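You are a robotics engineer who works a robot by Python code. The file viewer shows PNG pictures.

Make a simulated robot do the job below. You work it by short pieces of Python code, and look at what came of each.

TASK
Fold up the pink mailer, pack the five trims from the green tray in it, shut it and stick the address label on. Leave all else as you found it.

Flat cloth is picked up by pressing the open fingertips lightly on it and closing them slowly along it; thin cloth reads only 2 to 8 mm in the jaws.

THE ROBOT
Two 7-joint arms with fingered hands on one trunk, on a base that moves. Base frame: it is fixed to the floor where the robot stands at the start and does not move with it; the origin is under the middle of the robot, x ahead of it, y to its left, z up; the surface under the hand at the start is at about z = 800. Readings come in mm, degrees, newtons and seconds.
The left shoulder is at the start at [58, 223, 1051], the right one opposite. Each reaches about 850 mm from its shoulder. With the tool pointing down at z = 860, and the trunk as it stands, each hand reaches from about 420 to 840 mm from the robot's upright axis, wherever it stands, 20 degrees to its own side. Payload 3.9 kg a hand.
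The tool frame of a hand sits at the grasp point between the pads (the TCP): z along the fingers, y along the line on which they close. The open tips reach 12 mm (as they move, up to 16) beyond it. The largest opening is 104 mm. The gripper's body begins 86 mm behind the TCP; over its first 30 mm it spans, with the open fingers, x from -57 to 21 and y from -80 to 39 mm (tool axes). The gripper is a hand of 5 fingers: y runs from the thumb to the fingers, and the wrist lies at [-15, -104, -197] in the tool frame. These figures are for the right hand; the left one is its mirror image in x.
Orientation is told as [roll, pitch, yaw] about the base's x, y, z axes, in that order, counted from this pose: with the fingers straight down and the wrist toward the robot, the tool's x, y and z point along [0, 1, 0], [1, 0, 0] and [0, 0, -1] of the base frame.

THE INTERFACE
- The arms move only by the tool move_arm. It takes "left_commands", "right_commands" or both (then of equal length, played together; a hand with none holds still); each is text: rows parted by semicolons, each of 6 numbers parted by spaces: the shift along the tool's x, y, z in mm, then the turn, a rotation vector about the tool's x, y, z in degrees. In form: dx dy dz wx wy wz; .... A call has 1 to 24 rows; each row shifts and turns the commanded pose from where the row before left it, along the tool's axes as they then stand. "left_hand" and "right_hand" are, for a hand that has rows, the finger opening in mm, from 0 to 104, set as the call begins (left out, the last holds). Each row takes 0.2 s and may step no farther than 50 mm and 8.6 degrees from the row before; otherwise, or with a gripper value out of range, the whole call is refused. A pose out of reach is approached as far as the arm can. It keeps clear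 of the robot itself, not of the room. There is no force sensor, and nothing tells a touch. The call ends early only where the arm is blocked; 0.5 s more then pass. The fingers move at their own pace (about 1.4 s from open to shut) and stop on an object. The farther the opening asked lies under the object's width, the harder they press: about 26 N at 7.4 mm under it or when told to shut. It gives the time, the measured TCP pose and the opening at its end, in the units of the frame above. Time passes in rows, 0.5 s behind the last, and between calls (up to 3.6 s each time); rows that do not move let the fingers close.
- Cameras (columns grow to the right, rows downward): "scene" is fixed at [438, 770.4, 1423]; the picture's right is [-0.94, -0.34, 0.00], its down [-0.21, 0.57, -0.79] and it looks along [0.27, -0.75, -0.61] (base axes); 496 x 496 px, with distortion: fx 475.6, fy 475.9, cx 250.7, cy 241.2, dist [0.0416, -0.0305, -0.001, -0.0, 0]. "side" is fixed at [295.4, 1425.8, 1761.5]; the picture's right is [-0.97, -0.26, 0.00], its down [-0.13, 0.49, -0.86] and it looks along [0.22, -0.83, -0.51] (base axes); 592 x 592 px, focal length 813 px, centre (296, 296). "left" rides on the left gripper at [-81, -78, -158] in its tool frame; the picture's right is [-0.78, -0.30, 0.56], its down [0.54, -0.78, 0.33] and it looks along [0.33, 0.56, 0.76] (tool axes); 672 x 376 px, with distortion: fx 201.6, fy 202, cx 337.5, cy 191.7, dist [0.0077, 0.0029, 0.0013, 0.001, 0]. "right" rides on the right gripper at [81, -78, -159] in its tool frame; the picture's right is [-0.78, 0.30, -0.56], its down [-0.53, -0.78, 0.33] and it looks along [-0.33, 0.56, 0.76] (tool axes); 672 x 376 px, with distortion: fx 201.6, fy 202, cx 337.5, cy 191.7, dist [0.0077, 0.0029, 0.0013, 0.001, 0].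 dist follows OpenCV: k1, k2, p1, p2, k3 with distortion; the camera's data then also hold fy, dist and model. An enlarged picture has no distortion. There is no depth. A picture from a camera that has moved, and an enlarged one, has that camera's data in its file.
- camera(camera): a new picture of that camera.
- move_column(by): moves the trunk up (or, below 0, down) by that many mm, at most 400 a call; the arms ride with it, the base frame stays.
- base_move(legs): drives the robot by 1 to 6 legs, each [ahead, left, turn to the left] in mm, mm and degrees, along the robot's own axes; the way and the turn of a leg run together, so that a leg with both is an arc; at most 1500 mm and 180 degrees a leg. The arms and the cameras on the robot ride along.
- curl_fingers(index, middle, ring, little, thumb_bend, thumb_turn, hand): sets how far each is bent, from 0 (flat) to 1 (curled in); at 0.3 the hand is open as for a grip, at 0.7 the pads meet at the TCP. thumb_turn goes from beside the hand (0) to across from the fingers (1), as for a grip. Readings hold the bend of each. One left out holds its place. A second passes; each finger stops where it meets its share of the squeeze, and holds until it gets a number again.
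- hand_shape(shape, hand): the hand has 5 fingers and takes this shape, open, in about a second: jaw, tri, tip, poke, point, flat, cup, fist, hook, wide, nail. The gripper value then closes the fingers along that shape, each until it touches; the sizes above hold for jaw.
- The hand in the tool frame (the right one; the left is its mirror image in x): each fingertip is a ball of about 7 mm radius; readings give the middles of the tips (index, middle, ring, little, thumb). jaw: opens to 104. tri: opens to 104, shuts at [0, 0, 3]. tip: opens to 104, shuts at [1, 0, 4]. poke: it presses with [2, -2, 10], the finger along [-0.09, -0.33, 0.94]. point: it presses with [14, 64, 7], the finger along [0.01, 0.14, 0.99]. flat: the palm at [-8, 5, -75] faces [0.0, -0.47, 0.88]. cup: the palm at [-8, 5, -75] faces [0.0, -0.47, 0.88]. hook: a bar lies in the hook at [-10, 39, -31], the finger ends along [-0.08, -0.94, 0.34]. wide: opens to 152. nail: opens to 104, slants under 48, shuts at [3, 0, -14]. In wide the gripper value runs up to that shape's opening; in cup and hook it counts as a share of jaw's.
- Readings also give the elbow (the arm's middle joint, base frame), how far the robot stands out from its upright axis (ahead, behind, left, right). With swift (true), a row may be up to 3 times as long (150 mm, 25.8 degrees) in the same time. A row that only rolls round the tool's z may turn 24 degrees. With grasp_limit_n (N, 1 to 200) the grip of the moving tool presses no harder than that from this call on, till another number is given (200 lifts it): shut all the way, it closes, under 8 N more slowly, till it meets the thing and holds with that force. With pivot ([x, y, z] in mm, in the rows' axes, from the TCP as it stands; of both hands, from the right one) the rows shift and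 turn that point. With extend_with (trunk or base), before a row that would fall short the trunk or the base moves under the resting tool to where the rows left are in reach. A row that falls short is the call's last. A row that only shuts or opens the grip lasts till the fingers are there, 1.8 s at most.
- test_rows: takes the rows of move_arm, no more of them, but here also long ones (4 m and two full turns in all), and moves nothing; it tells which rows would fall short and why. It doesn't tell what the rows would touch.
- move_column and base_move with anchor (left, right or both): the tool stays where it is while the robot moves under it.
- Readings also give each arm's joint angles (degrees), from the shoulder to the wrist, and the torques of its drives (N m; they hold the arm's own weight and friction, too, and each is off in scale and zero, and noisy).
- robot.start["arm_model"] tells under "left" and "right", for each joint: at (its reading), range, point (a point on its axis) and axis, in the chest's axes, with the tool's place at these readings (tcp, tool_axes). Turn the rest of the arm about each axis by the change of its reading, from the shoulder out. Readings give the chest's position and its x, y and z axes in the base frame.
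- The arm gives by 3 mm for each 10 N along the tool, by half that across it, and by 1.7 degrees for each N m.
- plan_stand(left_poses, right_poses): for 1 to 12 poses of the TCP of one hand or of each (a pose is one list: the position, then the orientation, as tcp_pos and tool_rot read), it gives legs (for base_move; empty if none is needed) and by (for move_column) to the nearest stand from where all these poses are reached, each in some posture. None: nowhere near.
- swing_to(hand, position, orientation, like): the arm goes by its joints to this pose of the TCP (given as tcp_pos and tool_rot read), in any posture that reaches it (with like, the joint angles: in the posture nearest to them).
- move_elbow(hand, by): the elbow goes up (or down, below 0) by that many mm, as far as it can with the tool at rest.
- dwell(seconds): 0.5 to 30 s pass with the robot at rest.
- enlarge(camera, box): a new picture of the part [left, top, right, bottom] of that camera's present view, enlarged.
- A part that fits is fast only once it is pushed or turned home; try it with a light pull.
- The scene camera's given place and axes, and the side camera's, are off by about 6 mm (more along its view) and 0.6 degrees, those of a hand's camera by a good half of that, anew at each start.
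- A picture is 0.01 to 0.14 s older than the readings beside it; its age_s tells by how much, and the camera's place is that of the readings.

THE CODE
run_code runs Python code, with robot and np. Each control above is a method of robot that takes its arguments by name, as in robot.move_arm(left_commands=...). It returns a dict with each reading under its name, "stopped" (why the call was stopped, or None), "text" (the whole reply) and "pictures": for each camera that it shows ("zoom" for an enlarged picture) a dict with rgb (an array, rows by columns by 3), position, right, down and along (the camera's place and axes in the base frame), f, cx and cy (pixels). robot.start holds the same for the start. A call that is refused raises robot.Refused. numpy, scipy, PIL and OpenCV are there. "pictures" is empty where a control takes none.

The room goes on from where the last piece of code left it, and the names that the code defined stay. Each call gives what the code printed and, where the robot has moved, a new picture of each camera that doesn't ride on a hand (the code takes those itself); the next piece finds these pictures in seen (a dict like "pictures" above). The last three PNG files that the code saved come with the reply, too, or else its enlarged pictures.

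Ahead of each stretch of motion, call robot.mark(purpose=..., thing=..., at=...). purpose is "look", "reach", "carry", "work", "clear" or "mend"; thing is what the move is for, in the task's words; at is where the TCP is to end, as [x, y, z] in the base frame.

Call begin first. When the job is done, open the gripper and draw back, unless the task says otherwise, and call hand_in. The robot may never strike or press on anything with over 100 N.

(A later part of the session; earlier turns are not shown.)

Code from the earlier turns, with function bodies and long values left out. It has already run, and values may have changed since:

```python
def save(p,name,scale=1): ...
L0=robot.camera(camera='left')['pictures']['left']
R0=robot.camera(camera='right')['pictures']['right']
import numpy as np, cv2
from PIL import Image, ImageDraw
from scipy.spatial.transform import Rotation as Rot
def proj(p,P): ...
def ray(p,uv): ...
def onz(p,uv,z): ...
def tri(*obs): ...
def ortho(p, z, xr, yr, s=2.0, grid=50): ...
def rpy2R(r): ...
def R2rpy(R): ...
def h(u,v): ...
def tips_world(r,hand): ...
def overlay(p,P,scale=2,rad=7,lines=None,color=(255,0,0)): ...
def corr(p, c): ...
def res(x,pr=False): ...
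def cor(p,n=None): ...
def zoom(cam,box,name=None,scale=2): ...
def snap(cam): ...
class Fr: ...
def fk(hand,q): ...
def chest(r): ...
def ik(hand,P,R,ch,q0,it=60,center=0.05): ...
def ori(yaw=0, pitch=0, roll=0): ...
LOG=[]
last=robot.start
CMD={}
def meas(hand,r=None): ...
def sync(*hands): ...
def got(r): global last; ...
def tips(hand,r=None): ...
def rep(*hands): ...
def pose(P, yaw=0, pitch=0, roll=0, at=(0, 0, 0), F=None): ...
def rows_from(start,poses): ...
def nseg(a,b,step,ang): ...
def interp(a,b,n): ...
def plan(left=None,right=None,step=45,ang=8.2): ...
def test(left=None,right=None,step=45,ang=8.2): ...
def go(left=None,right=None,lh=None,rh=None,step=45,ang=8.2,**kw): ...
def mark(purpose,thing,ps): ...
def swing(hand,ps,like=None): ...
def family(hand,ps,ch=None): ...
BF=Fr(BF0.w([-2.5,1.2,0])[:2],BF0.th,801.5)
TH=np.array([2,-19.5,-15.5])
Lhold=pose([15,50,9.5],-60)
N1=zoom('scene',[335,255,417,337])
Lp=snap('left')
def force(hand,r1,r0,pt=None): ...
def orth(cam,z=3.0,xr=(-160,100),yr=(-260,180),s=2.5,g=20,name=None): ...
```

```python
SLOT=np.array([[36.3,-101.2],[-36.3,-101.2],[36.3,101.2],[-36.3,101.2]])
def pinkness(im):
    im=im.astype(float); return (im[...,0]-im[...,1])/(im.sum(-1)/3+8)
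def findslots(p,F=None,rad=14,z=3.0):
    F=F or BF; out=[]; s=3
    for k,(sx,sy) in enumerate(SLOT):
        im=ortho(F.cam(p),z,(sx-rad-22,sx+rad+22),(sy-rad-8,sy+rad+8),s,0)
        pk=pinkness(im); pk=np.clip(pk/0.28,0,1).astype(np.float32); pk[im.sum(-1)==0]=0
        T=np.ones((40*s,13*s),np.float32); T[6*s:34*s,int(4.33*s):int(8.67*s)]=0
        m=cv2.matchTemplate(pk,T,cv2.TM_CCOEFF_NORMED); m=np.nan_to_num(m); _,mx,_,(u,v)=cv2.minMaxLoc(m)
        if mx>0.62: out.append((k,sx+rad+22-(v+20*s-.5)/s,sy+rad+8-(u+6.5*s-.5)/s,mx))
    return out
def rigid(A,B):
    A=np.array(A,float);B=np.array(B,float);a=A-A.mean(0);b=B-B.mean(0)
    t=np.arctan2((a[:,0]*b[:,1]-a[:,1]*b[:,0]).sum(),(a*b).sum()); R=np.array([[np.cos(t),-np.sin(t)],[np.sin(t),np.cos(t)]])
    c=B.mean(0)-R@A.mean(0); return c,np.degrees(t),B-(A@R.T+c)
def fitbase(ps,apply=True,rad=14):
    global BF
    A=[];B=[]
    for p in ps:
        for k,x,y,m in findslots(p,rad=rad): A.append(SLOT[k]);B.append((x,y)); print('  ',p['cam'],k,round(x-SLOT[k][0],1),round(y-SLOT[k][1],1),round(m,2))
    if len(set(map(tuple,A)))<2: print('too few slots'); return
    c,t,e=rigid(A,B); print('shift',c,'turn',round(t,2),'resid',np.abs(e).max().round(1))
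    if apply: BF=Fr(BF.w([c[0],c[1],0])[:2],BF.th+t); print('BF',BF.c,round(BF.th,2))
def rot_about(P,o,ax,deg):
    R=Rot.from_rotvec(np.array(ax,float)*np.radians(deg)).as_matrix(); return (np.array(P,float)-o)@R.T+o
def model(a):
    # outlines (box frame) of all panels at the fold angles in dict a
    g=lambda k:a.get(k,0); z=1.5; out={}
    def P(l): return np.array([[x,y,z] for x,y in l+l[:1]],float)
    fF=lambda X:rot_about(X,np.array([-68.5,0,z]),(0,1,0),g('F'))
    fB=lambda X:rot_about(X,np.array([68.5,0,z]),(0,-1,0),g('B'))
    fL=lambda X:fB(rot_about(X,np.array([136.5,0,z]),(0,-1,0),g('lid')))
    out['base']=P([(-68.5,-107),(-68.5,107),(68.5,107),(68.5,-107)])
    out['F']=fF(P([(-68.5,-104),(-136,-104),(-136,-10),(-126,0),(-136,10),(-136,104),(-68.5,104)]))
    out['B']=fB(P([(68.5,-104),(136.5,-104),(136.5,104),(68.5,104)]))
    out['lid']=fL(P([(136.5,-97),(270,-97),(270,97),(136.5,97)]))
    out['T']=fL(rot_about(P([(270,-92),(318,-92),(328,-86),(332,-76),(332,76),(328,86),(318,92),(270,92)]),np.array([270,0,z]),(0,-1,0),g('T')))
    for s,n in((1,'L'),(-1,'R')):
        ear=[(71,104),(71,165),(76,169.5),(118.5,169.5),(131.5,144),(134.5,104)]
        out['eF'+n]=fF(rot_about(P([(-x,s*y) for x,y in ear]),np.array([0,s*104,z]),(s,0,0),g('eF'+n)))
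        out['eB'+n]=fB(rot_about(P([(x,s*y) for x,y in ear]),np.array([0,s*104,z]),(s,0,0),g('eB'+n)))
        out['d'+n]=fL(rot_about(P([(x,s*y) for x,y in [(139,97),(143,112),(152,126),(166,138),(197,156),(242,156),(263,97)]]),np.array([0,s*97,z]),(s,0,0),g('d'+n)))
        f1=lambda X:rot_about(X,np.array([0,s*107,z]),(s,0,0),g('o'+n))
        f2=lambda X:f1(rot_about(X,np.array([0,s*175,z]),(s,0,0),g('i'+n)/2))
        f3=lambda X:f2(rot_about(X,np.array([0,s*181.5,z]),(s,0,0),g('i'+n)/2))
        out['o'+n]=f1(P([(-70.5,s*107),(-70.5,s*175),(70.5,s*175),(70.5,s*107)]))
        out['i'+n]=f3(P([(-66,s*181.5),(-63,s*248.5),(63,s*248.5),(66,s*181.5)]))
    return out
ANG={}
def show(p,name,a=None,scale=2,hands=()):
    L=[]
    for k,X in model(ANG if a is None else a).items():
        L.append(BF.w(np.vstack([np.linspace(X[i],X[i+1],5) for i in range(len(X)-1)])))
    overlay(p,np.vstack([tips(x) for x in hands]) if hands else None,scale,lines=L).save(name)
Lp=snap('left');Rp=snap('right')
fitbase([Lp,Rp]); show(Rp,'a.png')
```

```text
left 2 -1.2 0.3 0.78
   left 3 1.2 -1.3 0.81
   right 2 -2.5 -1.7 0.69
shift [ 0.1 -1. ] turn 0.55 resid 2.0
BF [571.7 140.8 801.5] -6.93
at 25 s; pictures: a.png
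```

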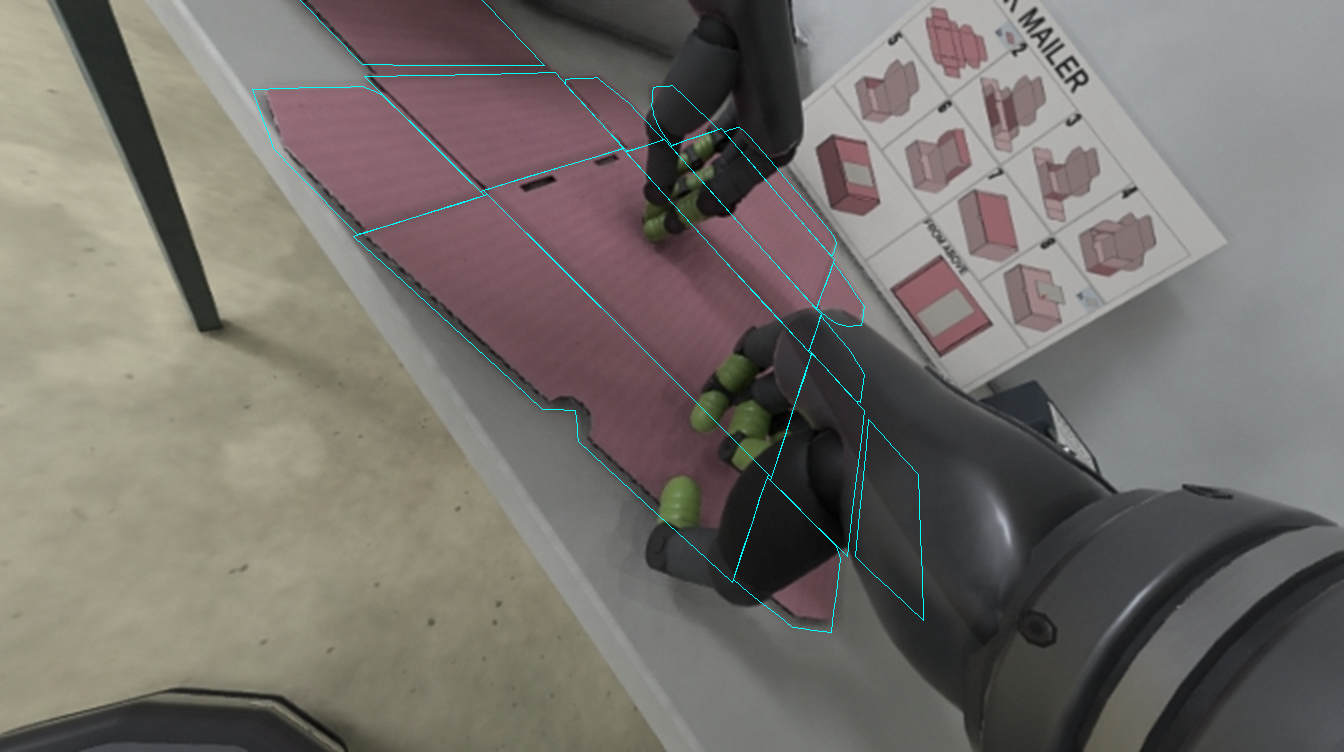

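```python
def findslots(p,F=None,rad=14,z=3.0,ks=range(4)):
    F=F or BF; out=[]; s=3
    for k in ks:
        sx,sy=SLOT[k]
        im=ortho(F.cam(p),z,(sx-rad-22,sx+rad+22),(sy-rad-8,sy+rad+8),s,0).astype(np.float32)
        d=im[...,0]-im[...,1]; ref=np.percentile(d,75)
        if ref<8: continue
        pk=np.clip(d/ref/0.85,0,1).astype(np.float32)
        T=np.ones((40*s,13*s),np.float32); T[6*s:34*s,13:26]=0
        m=cv2.matchTemplate(pk,T,cv2.TM_CCOEFF_NORMED); m=np.nan_to_num(m); _,mx,_,(u,v)=cv2.minMaxLoc(m)
        if mx>0.75: out.append((k,sx+rad+22-(v+20*s-.5)/s,sy+rad+8-(u+6.5*s-.5)/s,mx))
    return out
def zat(cam,P,half=60,name=None,scale=2,p=None):
    # enlarged picture round box-frame point P
    p=p or snap(cam); X=BF.w(P); u,v=proj(p,X)[0]; H,W=p['rgb'].shape[:2]
    if not(0<=u<W and 0<=v<H): return None
    r=max(half*p['f']/np.linalg.norm(X-p['position']),W/12 if W==H else H/12)
    rw=r*W/H; rw=min(rw,W/2); r=min(r,H/2)
    u=np.clip(u,rw,W-rw); v=np.clip(v,r,H-r)
    return zoom(cam,[u-rw,v-r,u+rw,v+r],name,scale)
def fitbase(cams=('left','right'),apply=True,rad=14,sides=(1,-1)):
    global BF
    A=[];B=[]
    for c in cams:
        p0=snap(c)
        for s in sides:
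            p=zat(c,[0,s*101,3],85,p=p0)
            if p is None: continue
            for k,x,y,m in findslots(p,rad=rad,ks=(2,3) if s>0 else (0,1)): A.append(SLOT[k]);B.append((x,y)); print('  ',c,k,round(x-SLOT[k][0],1),round(y-SLOT[k][1],1),round(m,2))
    if len(set(map(tuple,A)))<2: print('too few slots'); return
    c,t,e=rigid(A,B); print('shift',c,'turn',round(t,2),'resid',np.abs(e).max().round(1))
    if apply: BF=Fr(BF.w([c[0],c[1],0])[:2],BF.th+t); print('BF',BF.c,round(BF.th,2))
fitbase(); fitbase(('scene','side'),False); show(Rp,'a.png')
```

```text
left 2 0.8 2.0 0.95
   left 3 2.5 0.7 0.96
   left 0 4.8 4.7 0.93
   right 2 1.5 0.0 0.96
   right 3 2.2 -0.7 0.96
shift [3.5 1.2] turn 1.03 resid 2.8
BF [575.3 141.6 801.5] -5.9
   scene 2 2.8 -1.7 0.95
   scene 3 3.2 -1.0 0.94
   side 2 3.2 -1.3 0.94
   side 3 3.2 -0.7 0.95
shift [ 2.2 -1.2] turn -0.53 resid 0.2
at 25 s; pictures: a.png
```

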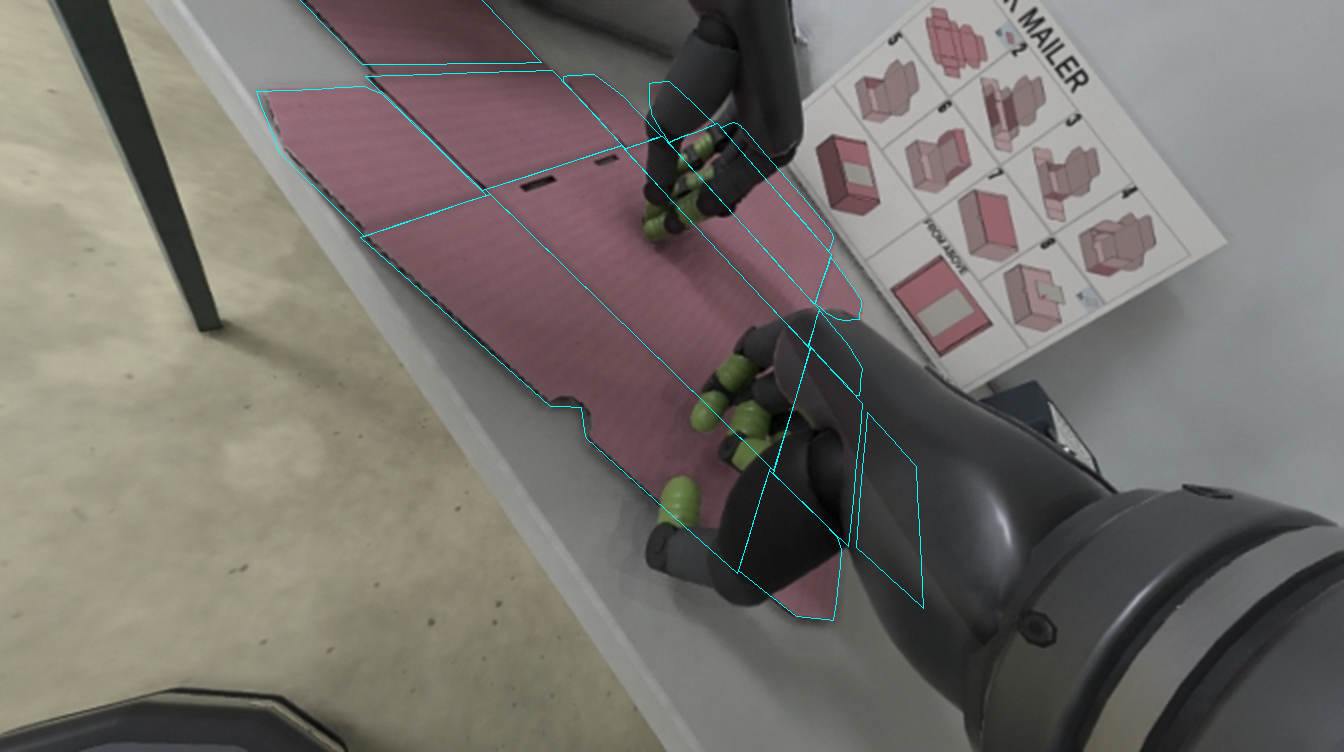

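```python
mark('mend','pink mailer front wall',pose([-147,-28,6],12,6,at=TH))
go([pose([18,45,26],-65)],[pose([-145,-48,21],15,8,at=TH)],step=20)
go([pose([25,25,24],-85),pose([25,25,18],-85),pose([25,25,6.5],-85)],[pose([-149,-28,16],12,6,at=TH),pose([-149,-28,11],12,6,at=TH),pose([-147,-28,6],12,6,at=TH)],lh=60,step=[8,6,6],ang=5)
rep(); print(force('left',last,LOG[4]))
ref=last
fitbase(apply=False)
```

```text
left t 28.5 box [24.3 24.1 13.1] ypr [-84.7   0.4   0.2] err [-0.7 -0.9  6.6] 0.5 gap 59.7 bend [0.47, 0.47, 0.47, 0.47, 0.47, 0.99]
   tips [ 20.6 -12.5   9.1] [ 37.7 -11.5   8.9] [55.7 -9.9 13.3] [ 69.9 -11.5  24.7] [20.  62.4  9.1] 
   q [ 62.3  19.6 -45.4  66.5  77.8 -79.7 -53.2] elb [-235.2  270.3  155.9]
right t 28.5 box [-125.1  -25.3   -6.7] ypr [12.1  6.  -0.2] err [1.  0.3 0.7] 0.2 gap 24.6 bend [0.71, 0.93, 0.95, 0.96, 0.5, 1.0]
   tips [-108.6  -19.7    9.2] [-132.6  -35.9   39.5] [-131.8  -51.6   47.9] [-131.   -64.6   54.2] [-146.5  -27.8    6.2] 
   q [ 51.   18.5 -72.6 117.   11.4 -91.5  65.1] elb [-292.7 -353.7  100.4]
(array([-1.8, -0.3, -7.8]), array([ 1.9,  0.4, -1.6, -0.1,  0.1,  0. , -0. ]))
   left 2 -1.8 1.3 0.96
   left 3 -0.5 1.3 0.97
   left 0 -2.5 4.3 0.93
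   left 1 -1.2 4.0 0.94
   right 2 -0.5 -1.0 0.96
   right 3 0.2 -0.3 0.96
shift [-1.2  1.6] turn -0.31 resid 2.9
at 29 s; pictures: scene, side, 075_zoom.png, 077_zoom.png, 078_zoom.png
```

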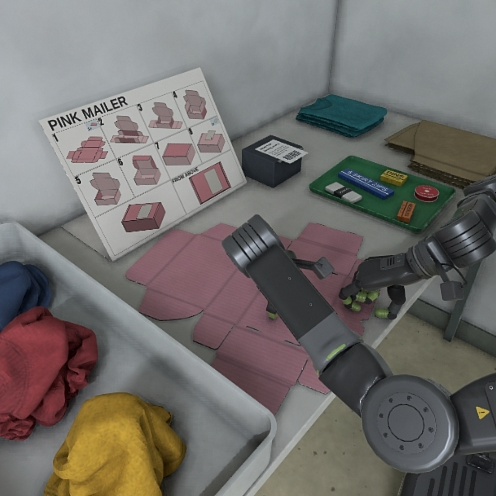

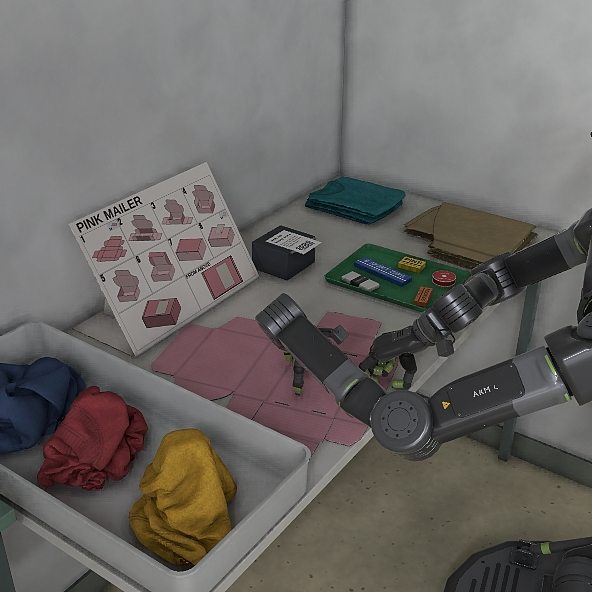

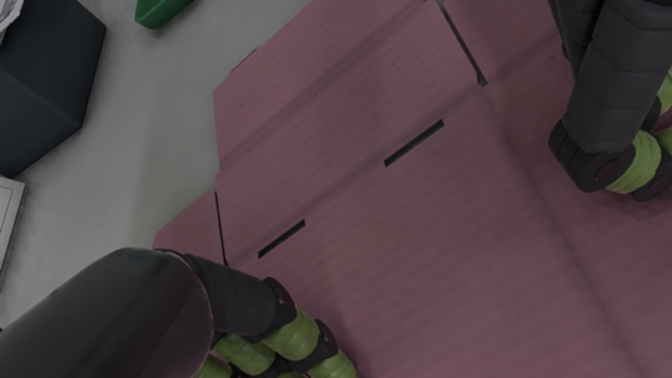

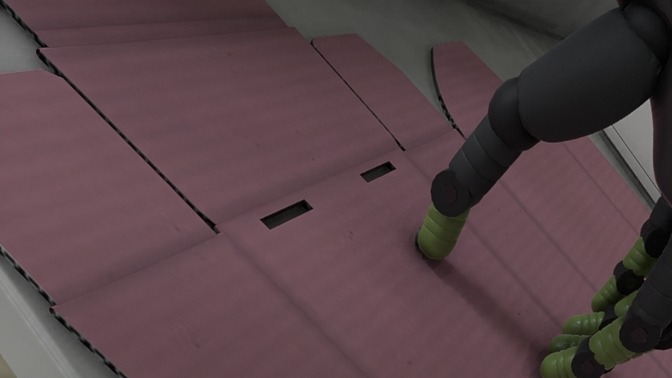

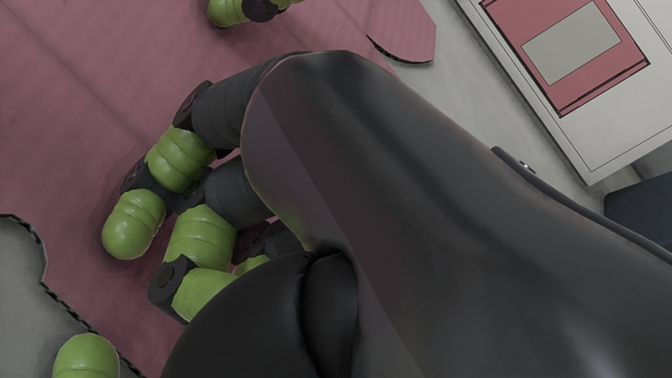

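```python
mark('work','pink mailer front wall',pose([-134,-28,6],12,8,at=TH))
go([pose([25,25,4],-85)],[pose([-134,-28,6],12,8,at=TH)],step=4)
rep(); print(force('right',last,ref,TH),force('left',last,ref))
N1=zat('scene',[-135,-28,3],30,'a.png')
N3=zat('right',[-135,-24,3],25,'b.png')
```

```text
left t 29.9 box [23.8 23.6 12.9] ypr [-85.    0.3   0.5] err [-1.2 -1.4  8.9] 0.6 gap 60.1 bend [0.47, 0.47, 0.47, 0.47, 0.47, 1.0]
   tips [ 20.  -13.    8.8] [ 37.1 -12.1   8.7] [ 55.1 -10.6  13.1] [ 69.2 -12.3  24.7] [21.3 62.3  8.7] 
   q [ 62.4  19.4 -45.5  66.1  77.8 -79.7 -53.8] elb [-233.9  268.2  157.1]
right t 29.9 box [-115.   -25.6   -5.2] ypr [12.1  7.9 -0.2] err [-2.4 -0.1  1.4] 0.2 gap 25.2 bend [0.71, 0.93, 0.95, 0.96, 0.5, 1.0]
   tips [-99.1 -20.1  11.2] [-124.   -36.4   40.6] [-123.4  -52.2   49. ] [-122.9  -65.3   55.2] [-138.6  -27.5    5.8] 
   q [ 51.2  18.7 -72.4 115.8  10.1 -89.3  64.8] elb [-288.9 -355.7   99.8]
(array([ 4.7,  1.5, -1.3]), array([ 0.4, -0.2, -0.2, -0.1,  0. , -0. , -0. ])) (array([-0.1, -1.8, -2.6]), array([ 0.1, -0.4,  0.1, -0. , -0.1, -0.1, -0.1]))
at 30 s; pictures: scene, side, a.png, b.png
```

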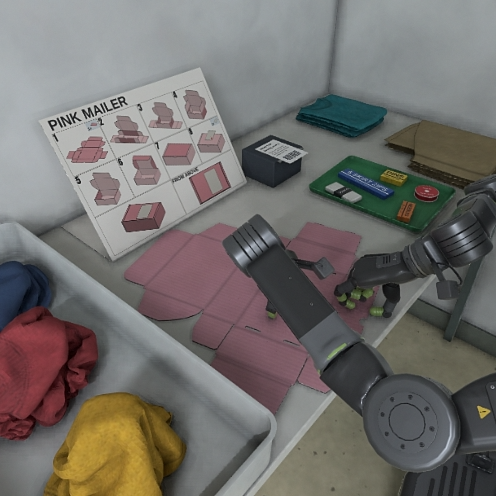

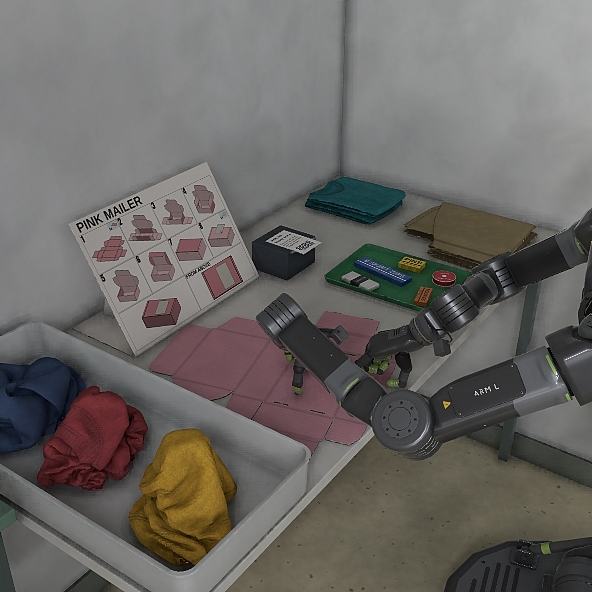

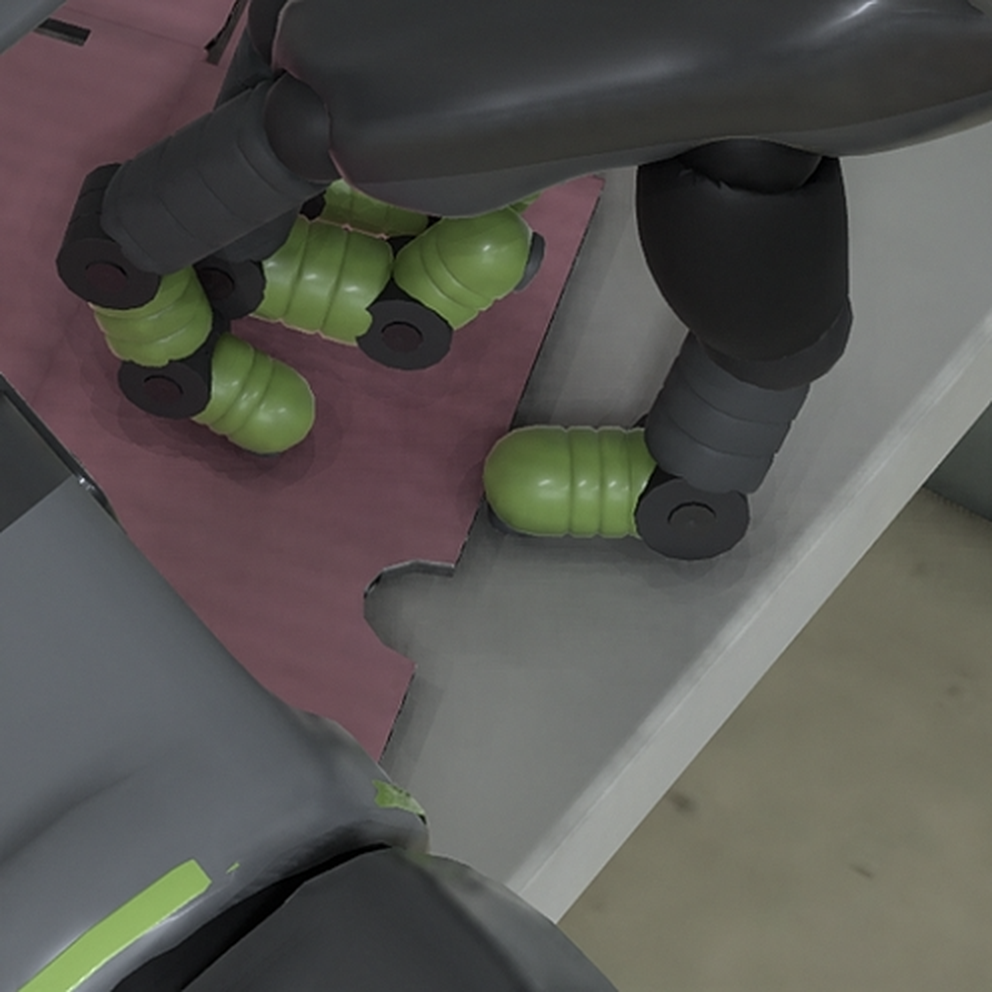

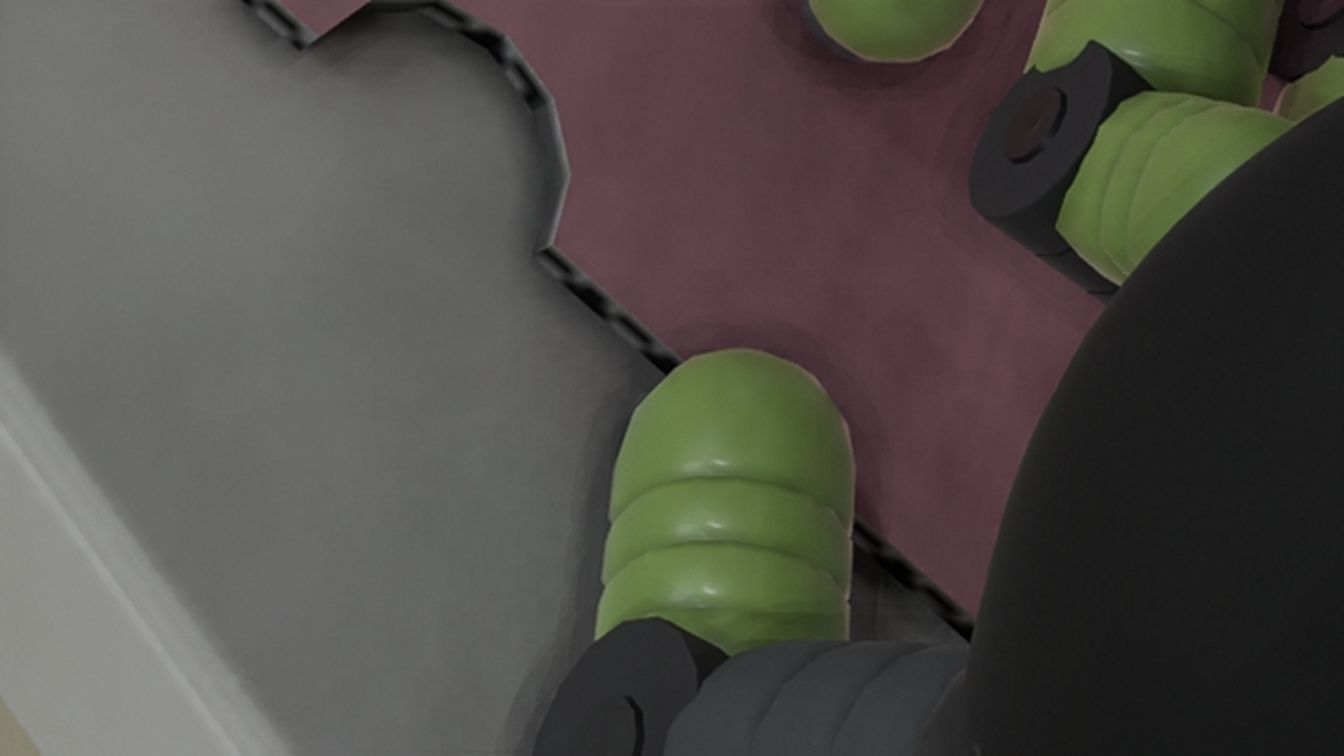

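```python
fitbase(('scene','side','left'),apply=False)
go(None,[pose([-133.5,-28,10],12,8,at=TH),pose([-132.5,-28,15],12,8,at=TH)],step=2.6)
rep('right'); print(force('right',last,ref,TH),force('left',last,ref))
fitbase(('scene','side','left'),apply=False)
N1=zat('scene',[-135,-28,3],30,'a.png')
N3=zat('right',[-135,-24,3],40,'b.png')
```

```text
scene 2 4.2 -1.3 0.96
   scene 3 4.8 -1.3 0.9
   side 2 4.8 -1.3 0.95
   side 3 4.8 -1.3 0.95
   left 2 2.2 1.0 0.97
   left 3 2.8 0.7 0.96
   left 0 2.8 2.0 0.88
   left 1 3.8 1.0 0.94
shift [ 3.7 -0.1] turn -0.11 resid 2.2
right t 31.4 box [-111.9  -25.9    2.3] ypr [12.   8.  -0.3] err [-0.8 -0.4 -0.1] 0.3 gap 23.7 bend [0.71, 0.93, 0.95, 0.96, 0.5, 1.0]
   tips [-96.1 -20.4  18.8] [-121.1  -36.6   48.1] [-120.6  -52.4   56.5] [-120.   -65.5   62.7] [-132.   -28.3   15.1] 
   q [ 51.9  18.4 -71.7 115.9  10.8 -90.1  64.3] elb [-287.9 -356.5  102.5]
(array([-0.4,  0.8,  1.5]), array([ 0.3, -0.6, -0.2, -0.1, -0.1, -0.1, -0. ])) (array([ 0.1, -1.6, -3.2]), array([ 0.1, -0.5,  0.2, -0.3, -0. , -0.1, -0.1]))
   scene 2 5.5 -1.7 0.95
   scene 3 6.2 -2.7 0.82
   side 2 5.8 -1.3 0.95
   side 3 5.8 -2.7 0.94
   left 2 1.5 0.7 0.96
   left 3 2.2 -1.0 0.96
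   left 0 5.5 1.0 0.8
   left 1 6.8 -1.3 0.93
shift [ 5.4 -1.1] turn 0.59 resid 2.9
at 31 s; pictures: scene, side, a.png, b.png
```

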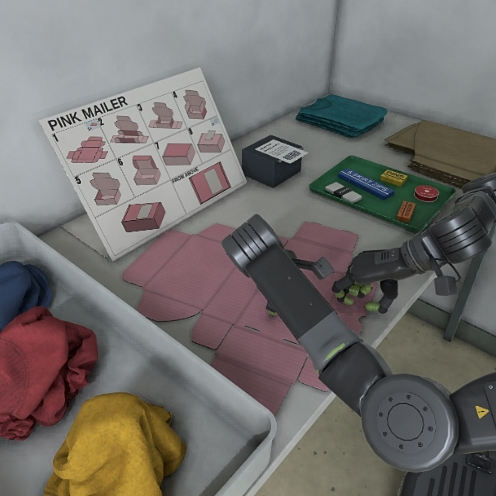

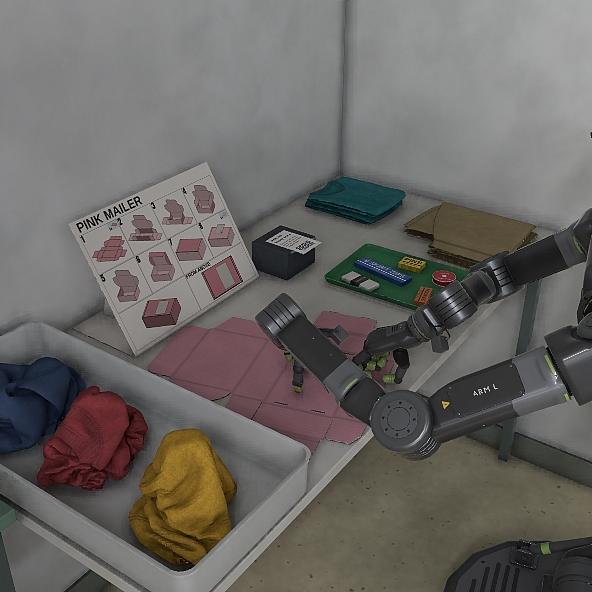

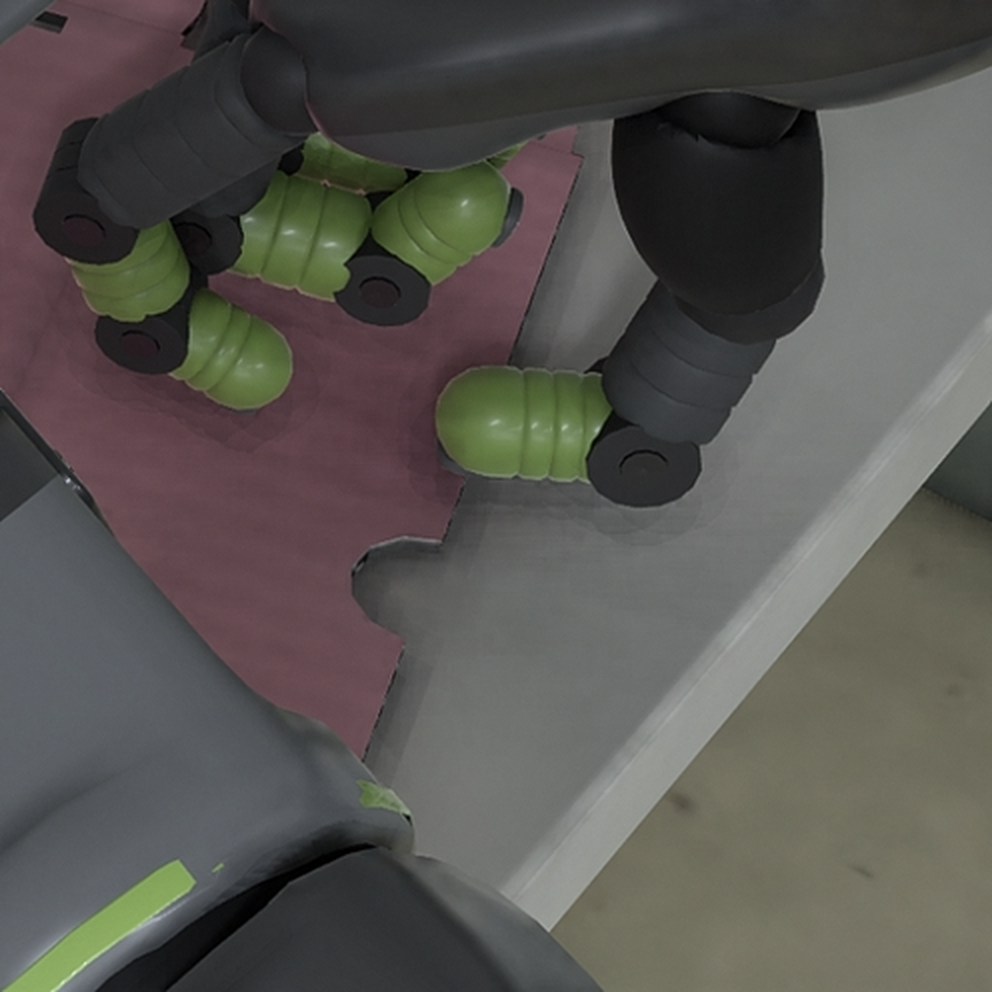

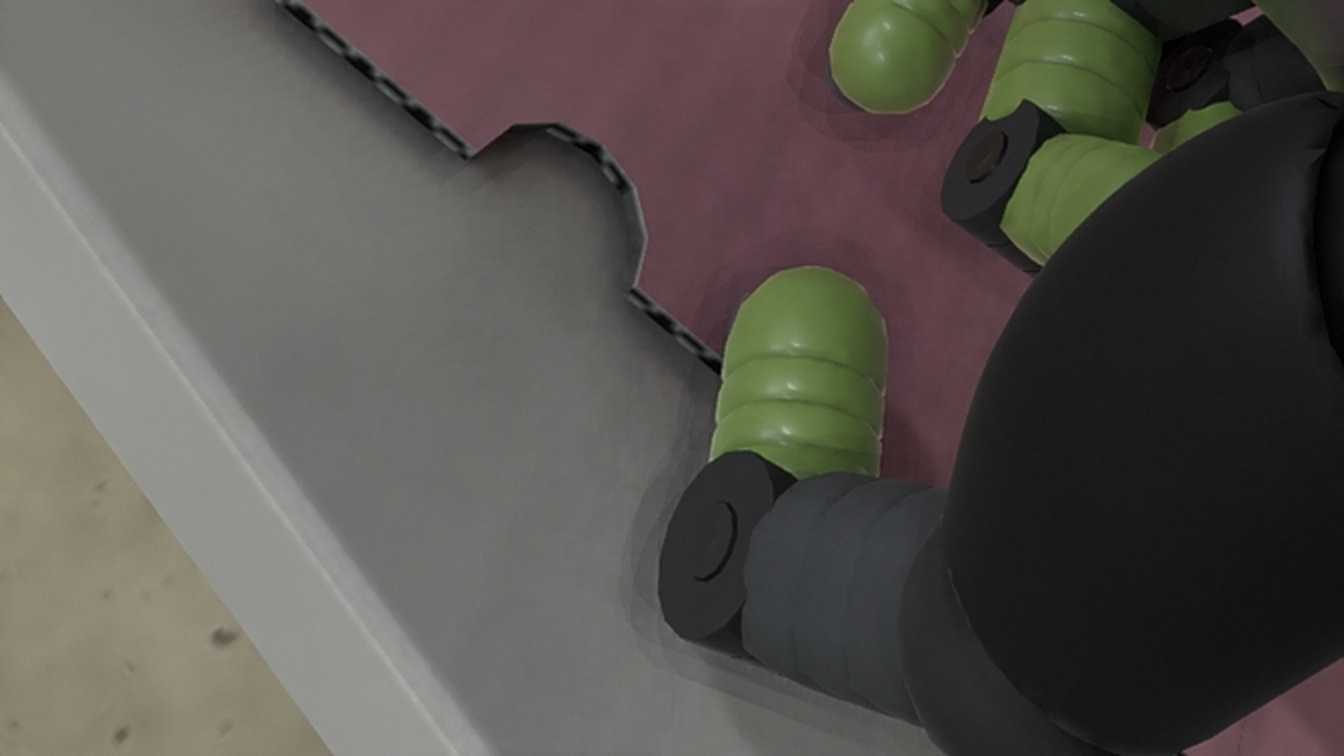

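```python
fitbase(('scene','side','left','right'))
TF=Fr((0,0),-20.4,801.5)
a=ortho(TF.cam(cor(L0)),0,(280,900),(-100,700),1.5,50); Image.fromarray(a).save('a.png')
a=ortho(TF.cam(cor(R0)),0,(280,900),(-300,500),1.5,50); Image.fromarray(a).save('b.png')
a=ortho(TF.cam(snap('side')),0,(280,900),(-200,700),1.5,50); Image.fromarray(a).save('c.png')
print(TF.l(BF.c),TF.l([last['robot x, y, heading'][0],last['robot x, y, heading'][1],0]))
```

```text
scene 2 5.5 -1.7 0.95
   scene 3 5.8 -2.7 0.82
   side 2 5.8 -1.3 0.95
   side 3 5.8 -2.7 0.94
   left 2 1.5 0.7 0.96
   left 3 2.2 -1.0 0.96
   left 0 5.5 1.0 0.8
   left 1 6.8 -1.3 0.93
   right 2 3.2 -2.0 0.95
   right 3 3.8 -3.0 0.96
shift [ 5.3 -1.4] turn 0.66 resid 2.6
BF [580.4 139.7 801.5] -5.24
[495.3 333.2   0. ] [ -33.2  155.4 -801.5]
at 31 s; pictures: a.png, b.png, c.png
```

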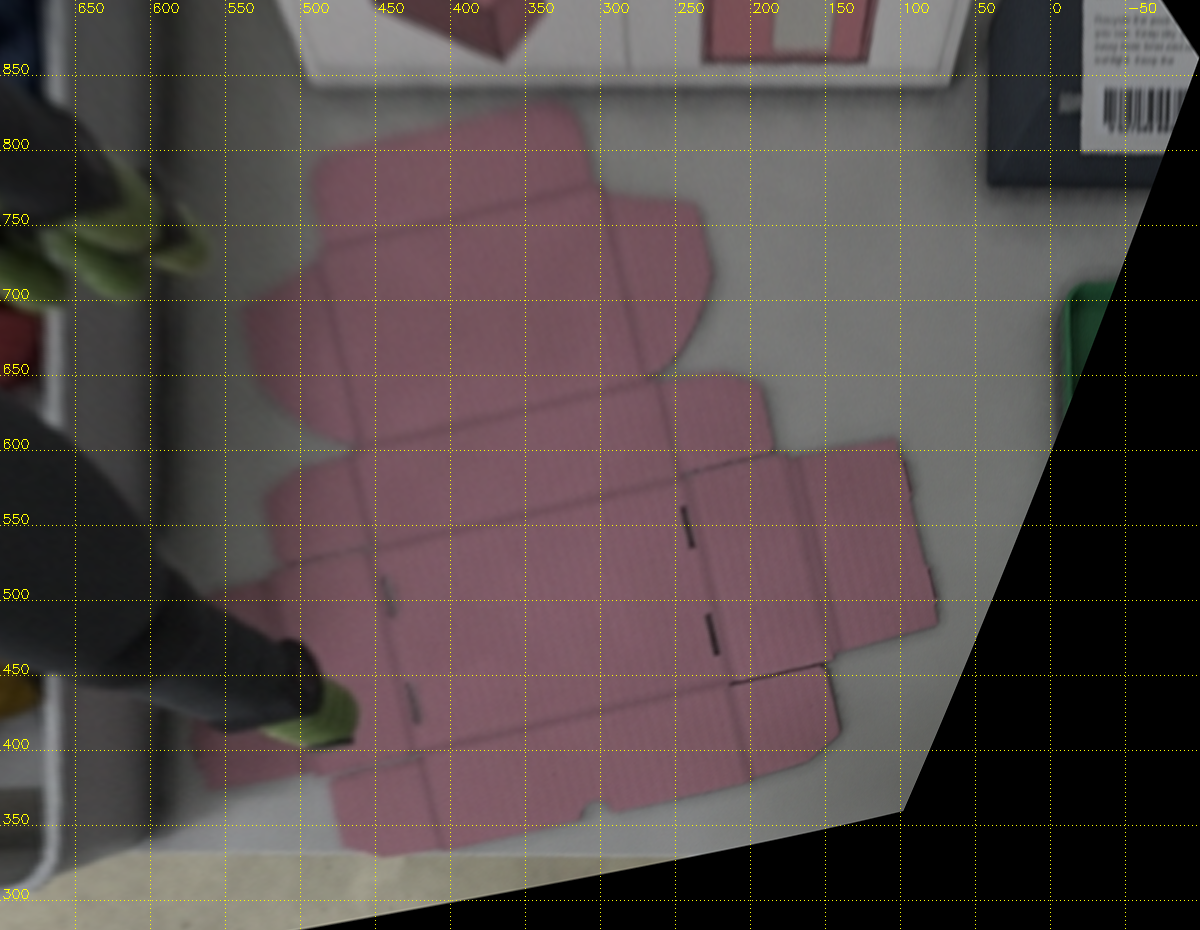

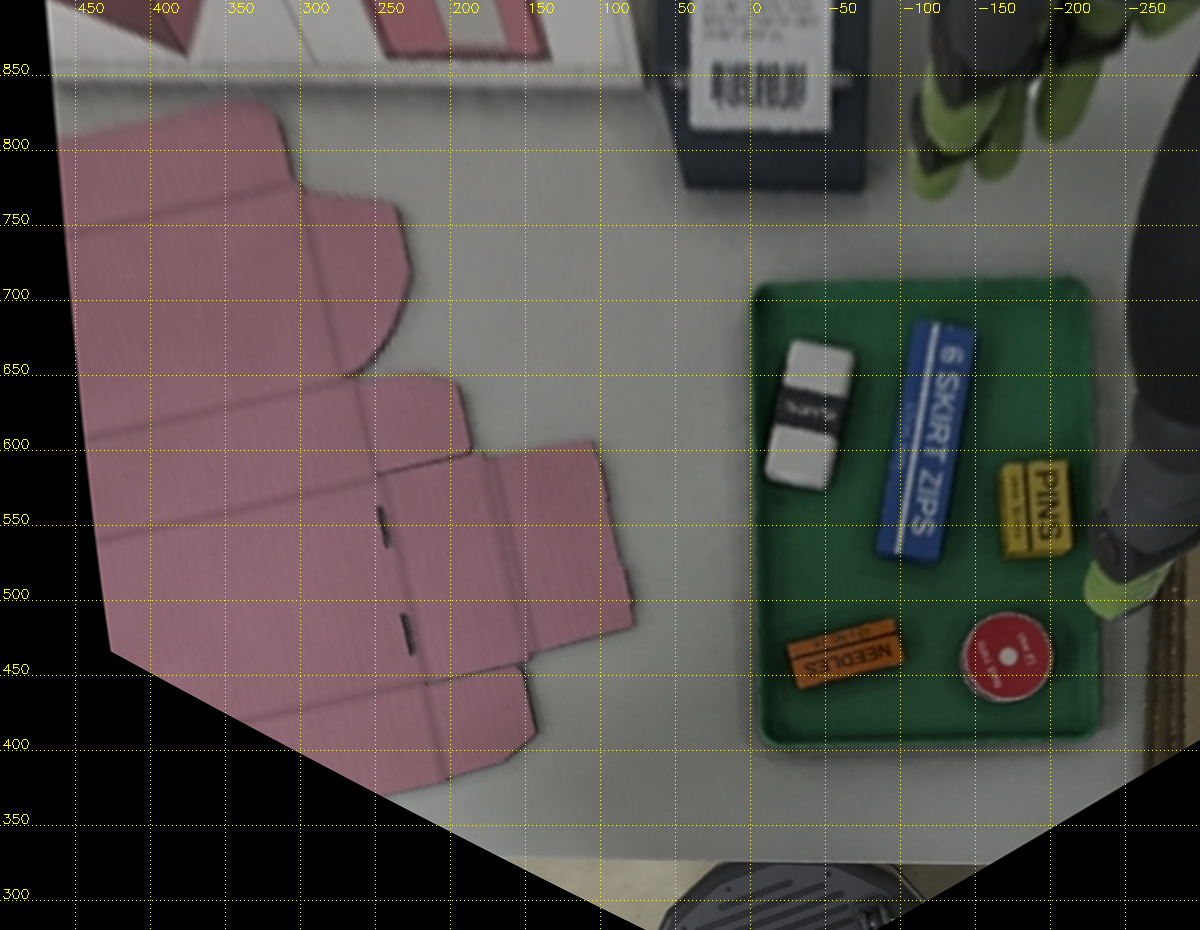

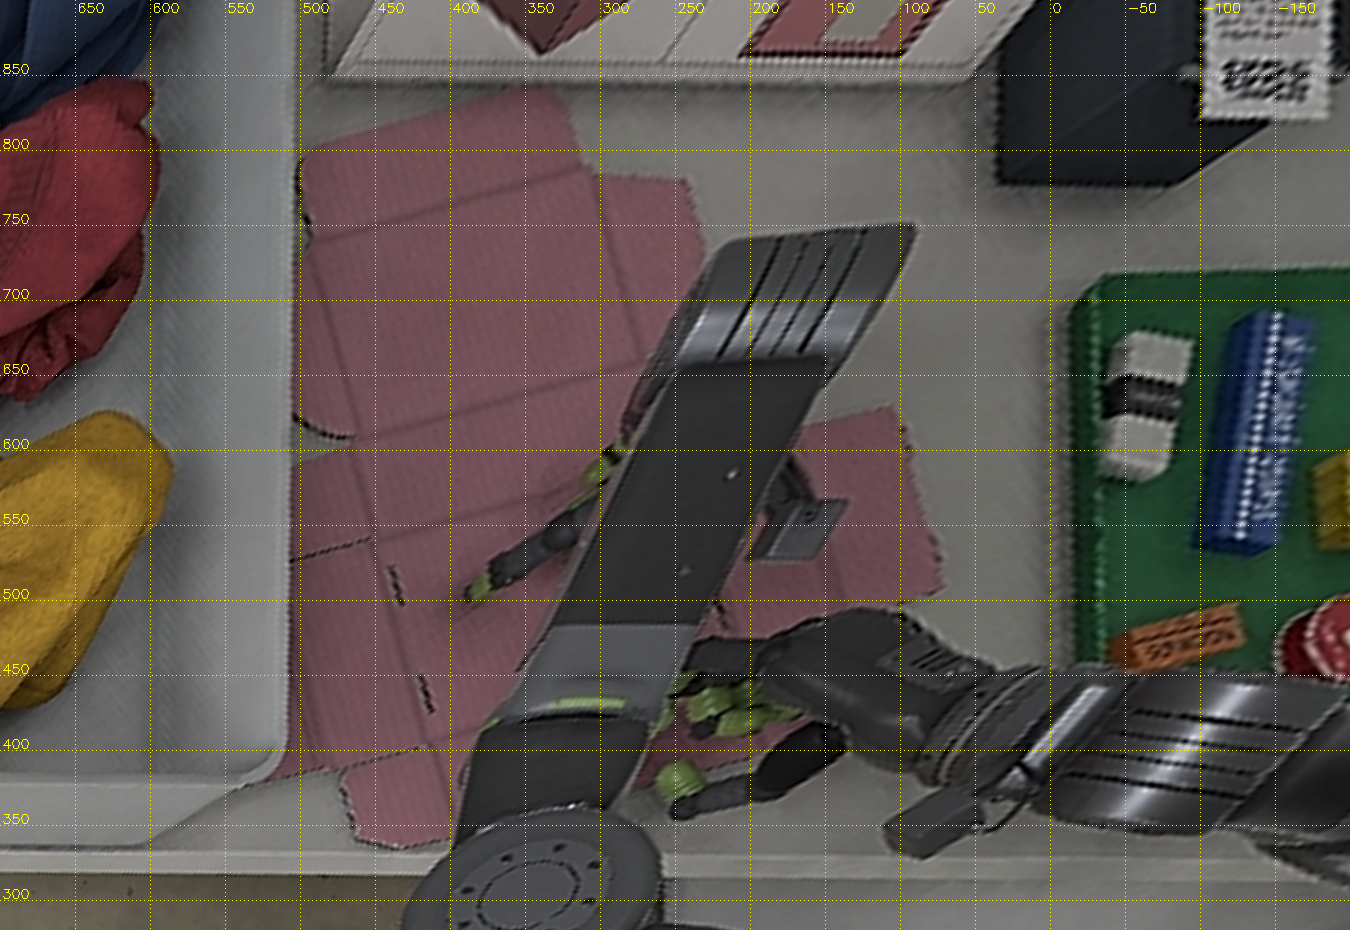

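```python
TF=Fr((0,0),-20.95,801.5)
EDGE=float(TF.l(Fr((0,0),-20.4,801.5).w([328,250,0]))[0]); print('edge u',EDGE, TF.l(BF.c))
def se2(x,y,t):
    t=np.radians(t); return np.array([[np.cos(t),-np.sin(t),x],[np.sin(t),np.cos(t),y],[0,0,1]])
from scipy.linalg import logm
def leg_to(M):
    A=np.linalg.inv(se2(*last['robot x, y, heading']))@M; Lg=np.real(logm(A))
    return np.array([Lg[0,2],Lg[1,2],np.degrees(Lg[1,0])])
def base(leg,**kw):
    b0=se2(*last['robot x, y, heading']); r=got(robot.base_move(legs=[[float(v) for v in leg]],**kw))
    D=se2(*r['robot x, y, heading'])@np.linalg.inv(b0); R=np.eye(3); R[:2,:2]=D[:2,:2]
    for hd in CMD:
        if kw.get('anchor') in(hd,'both'): continue
        p,Q=CMD[hd]; CMD[hd]=(R@p+np.r_[D[:2,2],0],R@Q)
    return D
def moveBF(D):
    global BF
    M=D@se2(BF.c[0],BF.c[1],BF.th); BF=Fr(M[:2,2],np.degrees(np.arctan2(M[1,0],M[0,0])))
tgt=TF.w([EDGE+48,283,0]); Mt=se2(tgt[0],tgt[1],TF.th)
def drag_leg():
    D=Mt@np.linalg.inv(se2(BF.c[0],BF.c[1],BF.th)); return leg_to(D@se2(*last['robot x, y, heading']))
print(drag_leg())
mark('carry','pink mailer',Fr(tgt,TF.th).w([20,25,13]))
pl=CMD['left']
go([(pl[0]+[0,0,3.5],pl[1])],[pose([-150,-32,32],14,16,at=TH)],step=15)
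D=base(drag_leg()*0.33); moveBF(D); rep(); print(last['robot x, y, heading'])
fitbase(apply=False,rad=30)
show(snap('right'),'a.png')
```

```text
edge u 325.58509718024806 [492.1 338.    0. ]
[-138.3  109.6  -15.7]
left t 34.1 box [17.8 29.9 12.9] ypr [-85.8   0.3   0.1] err [-2.2  3.7  5.4] 0.3 gap 61.6 bend [0.47, 0.47, 0.47, 0.47, 0.46, 0.99]
   tips [14.9 -6.9  9.4] [31.5 -6.6  9.4] [48.7 -4.7 12.9] [62.8 -6.5 24.4] [14.8 68.8 10.2] 
   q [ 62.5  19.5 -45.5  66.3  77.9 -80.1 -53.5] elb [-238.8  276.9  157. ]
right t 34.1 box [-128.   -25.1   22.6] ypr [14.  16.   0.2] err [-0.8  3.3  0.1] 0.2 gap 24.2 bend [0.71, 0.93, 0.95, 0.96, 0.5, 1.0]
   tips [-114.7  -19.8   41.2] [-142.7  -38.1   66.4] [-142.7  -54.2   74.1] [-142.5  -67.5   79.9] [-151.3  -28.9   31.1] 
   q [ 51.3  22.5 -74.4 123.4   3.7 -87.7  66.1] elb [-306.1 -371.3  101.6]
[-15.4, 198.0, -12.5]
   left 2 26.5 22.3 0.82
   left 3 27.8 15.0 0.81
   left 0 -24.2 18.3 0.82
   right 2 31.2 19.7 0.83
   right 3 31.5 12.7 0.82
shift [ 5.9 20.5] turn -12.24 resid 13.3
at 34 s; pictures: scene, side, a.png
```

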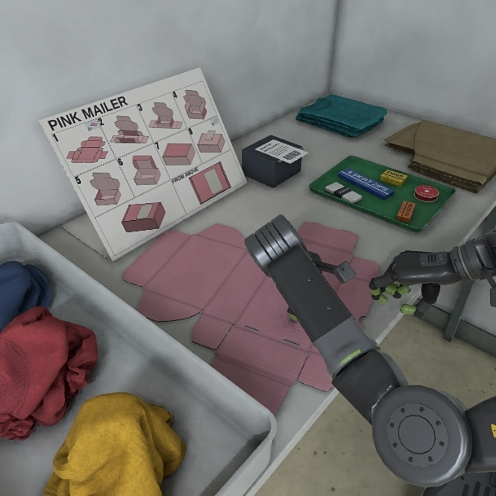

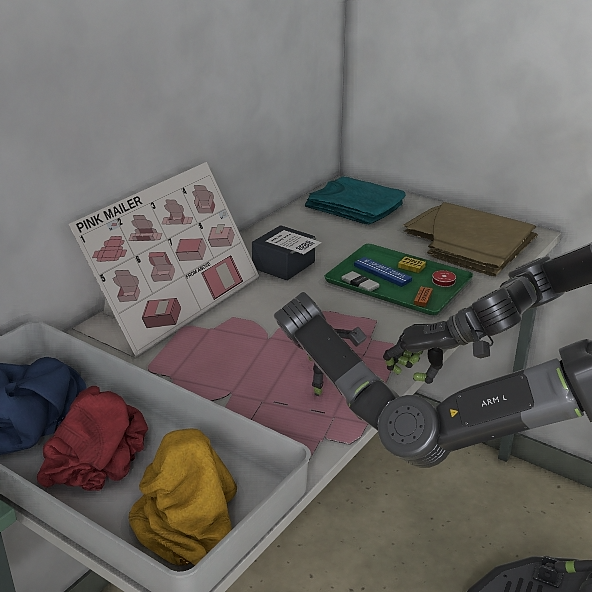

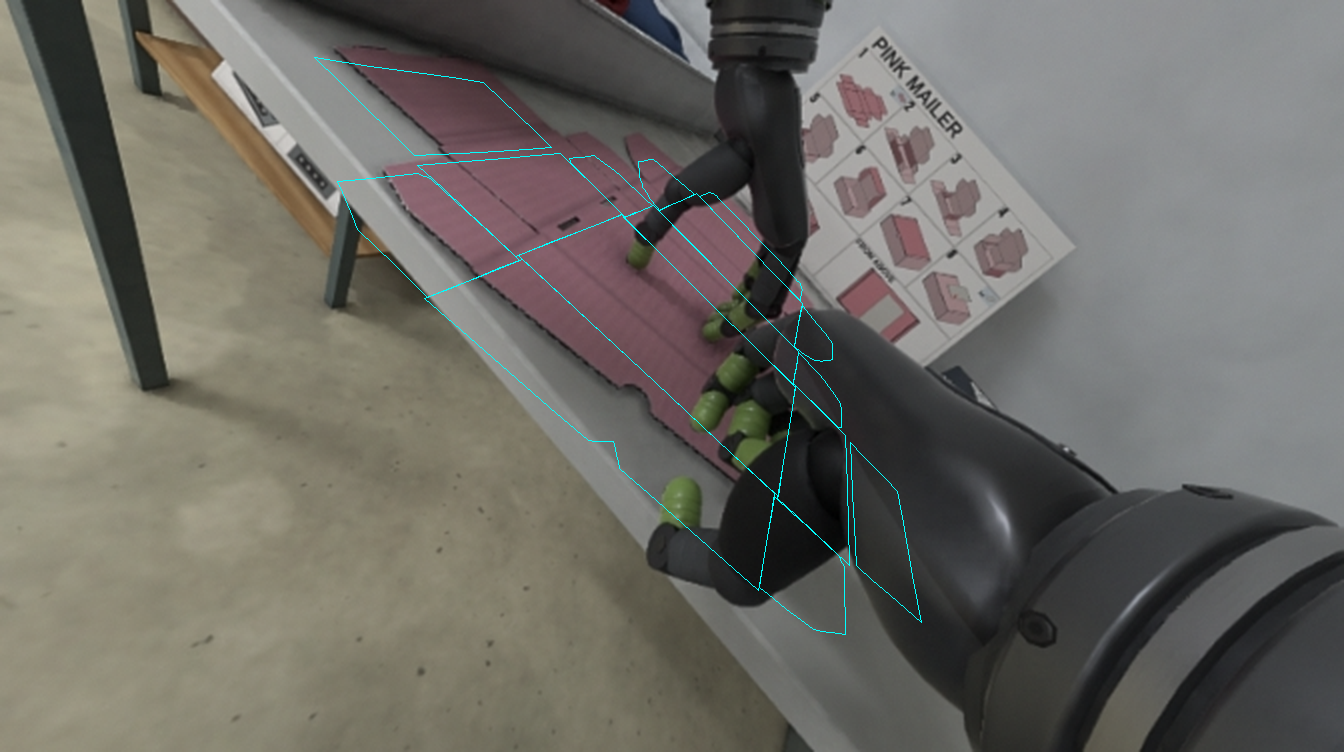

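```python
BF=Fr([580.4,139.7],-5.24)
fitbase(('scene','side','left','right'))
T=BF.l(tips('left')); print(T)
zat('right',T[4],12,'a.png'); zat('right',T[0],12,'b.png'); zat('side',T[4],25,'c.png')
```

```text
scene 2 1.2 -0.7 0.95
   scene 3 1.5 -1.0 0.96
   side 2 1.5 -0.3 0.94
   side 3 1.5 -0.7 0.95
   left 2 -3.5 1.3 0.96
   left 3 -2.5 0.7 0.97
   left 1 -0.5 3.0 0.94
   right 2 0.8 -1.3 0.95
   right 3 0.8 -1.7 0.96
shift [-0.2 -0.1] turn -0.21 resid 3.7
BF [580.2 139.6 801.5] -5.45
[[-26.6 -22.7   9.4]
 [-10.1 -23.9   9.4]
 [  7.2 -23.5  12.9]
 [ 21.1 -26.6  24.4]
 [-20.   52.7  10.2]]
at 34 s; pictures: a.png, b.png, c.png
```

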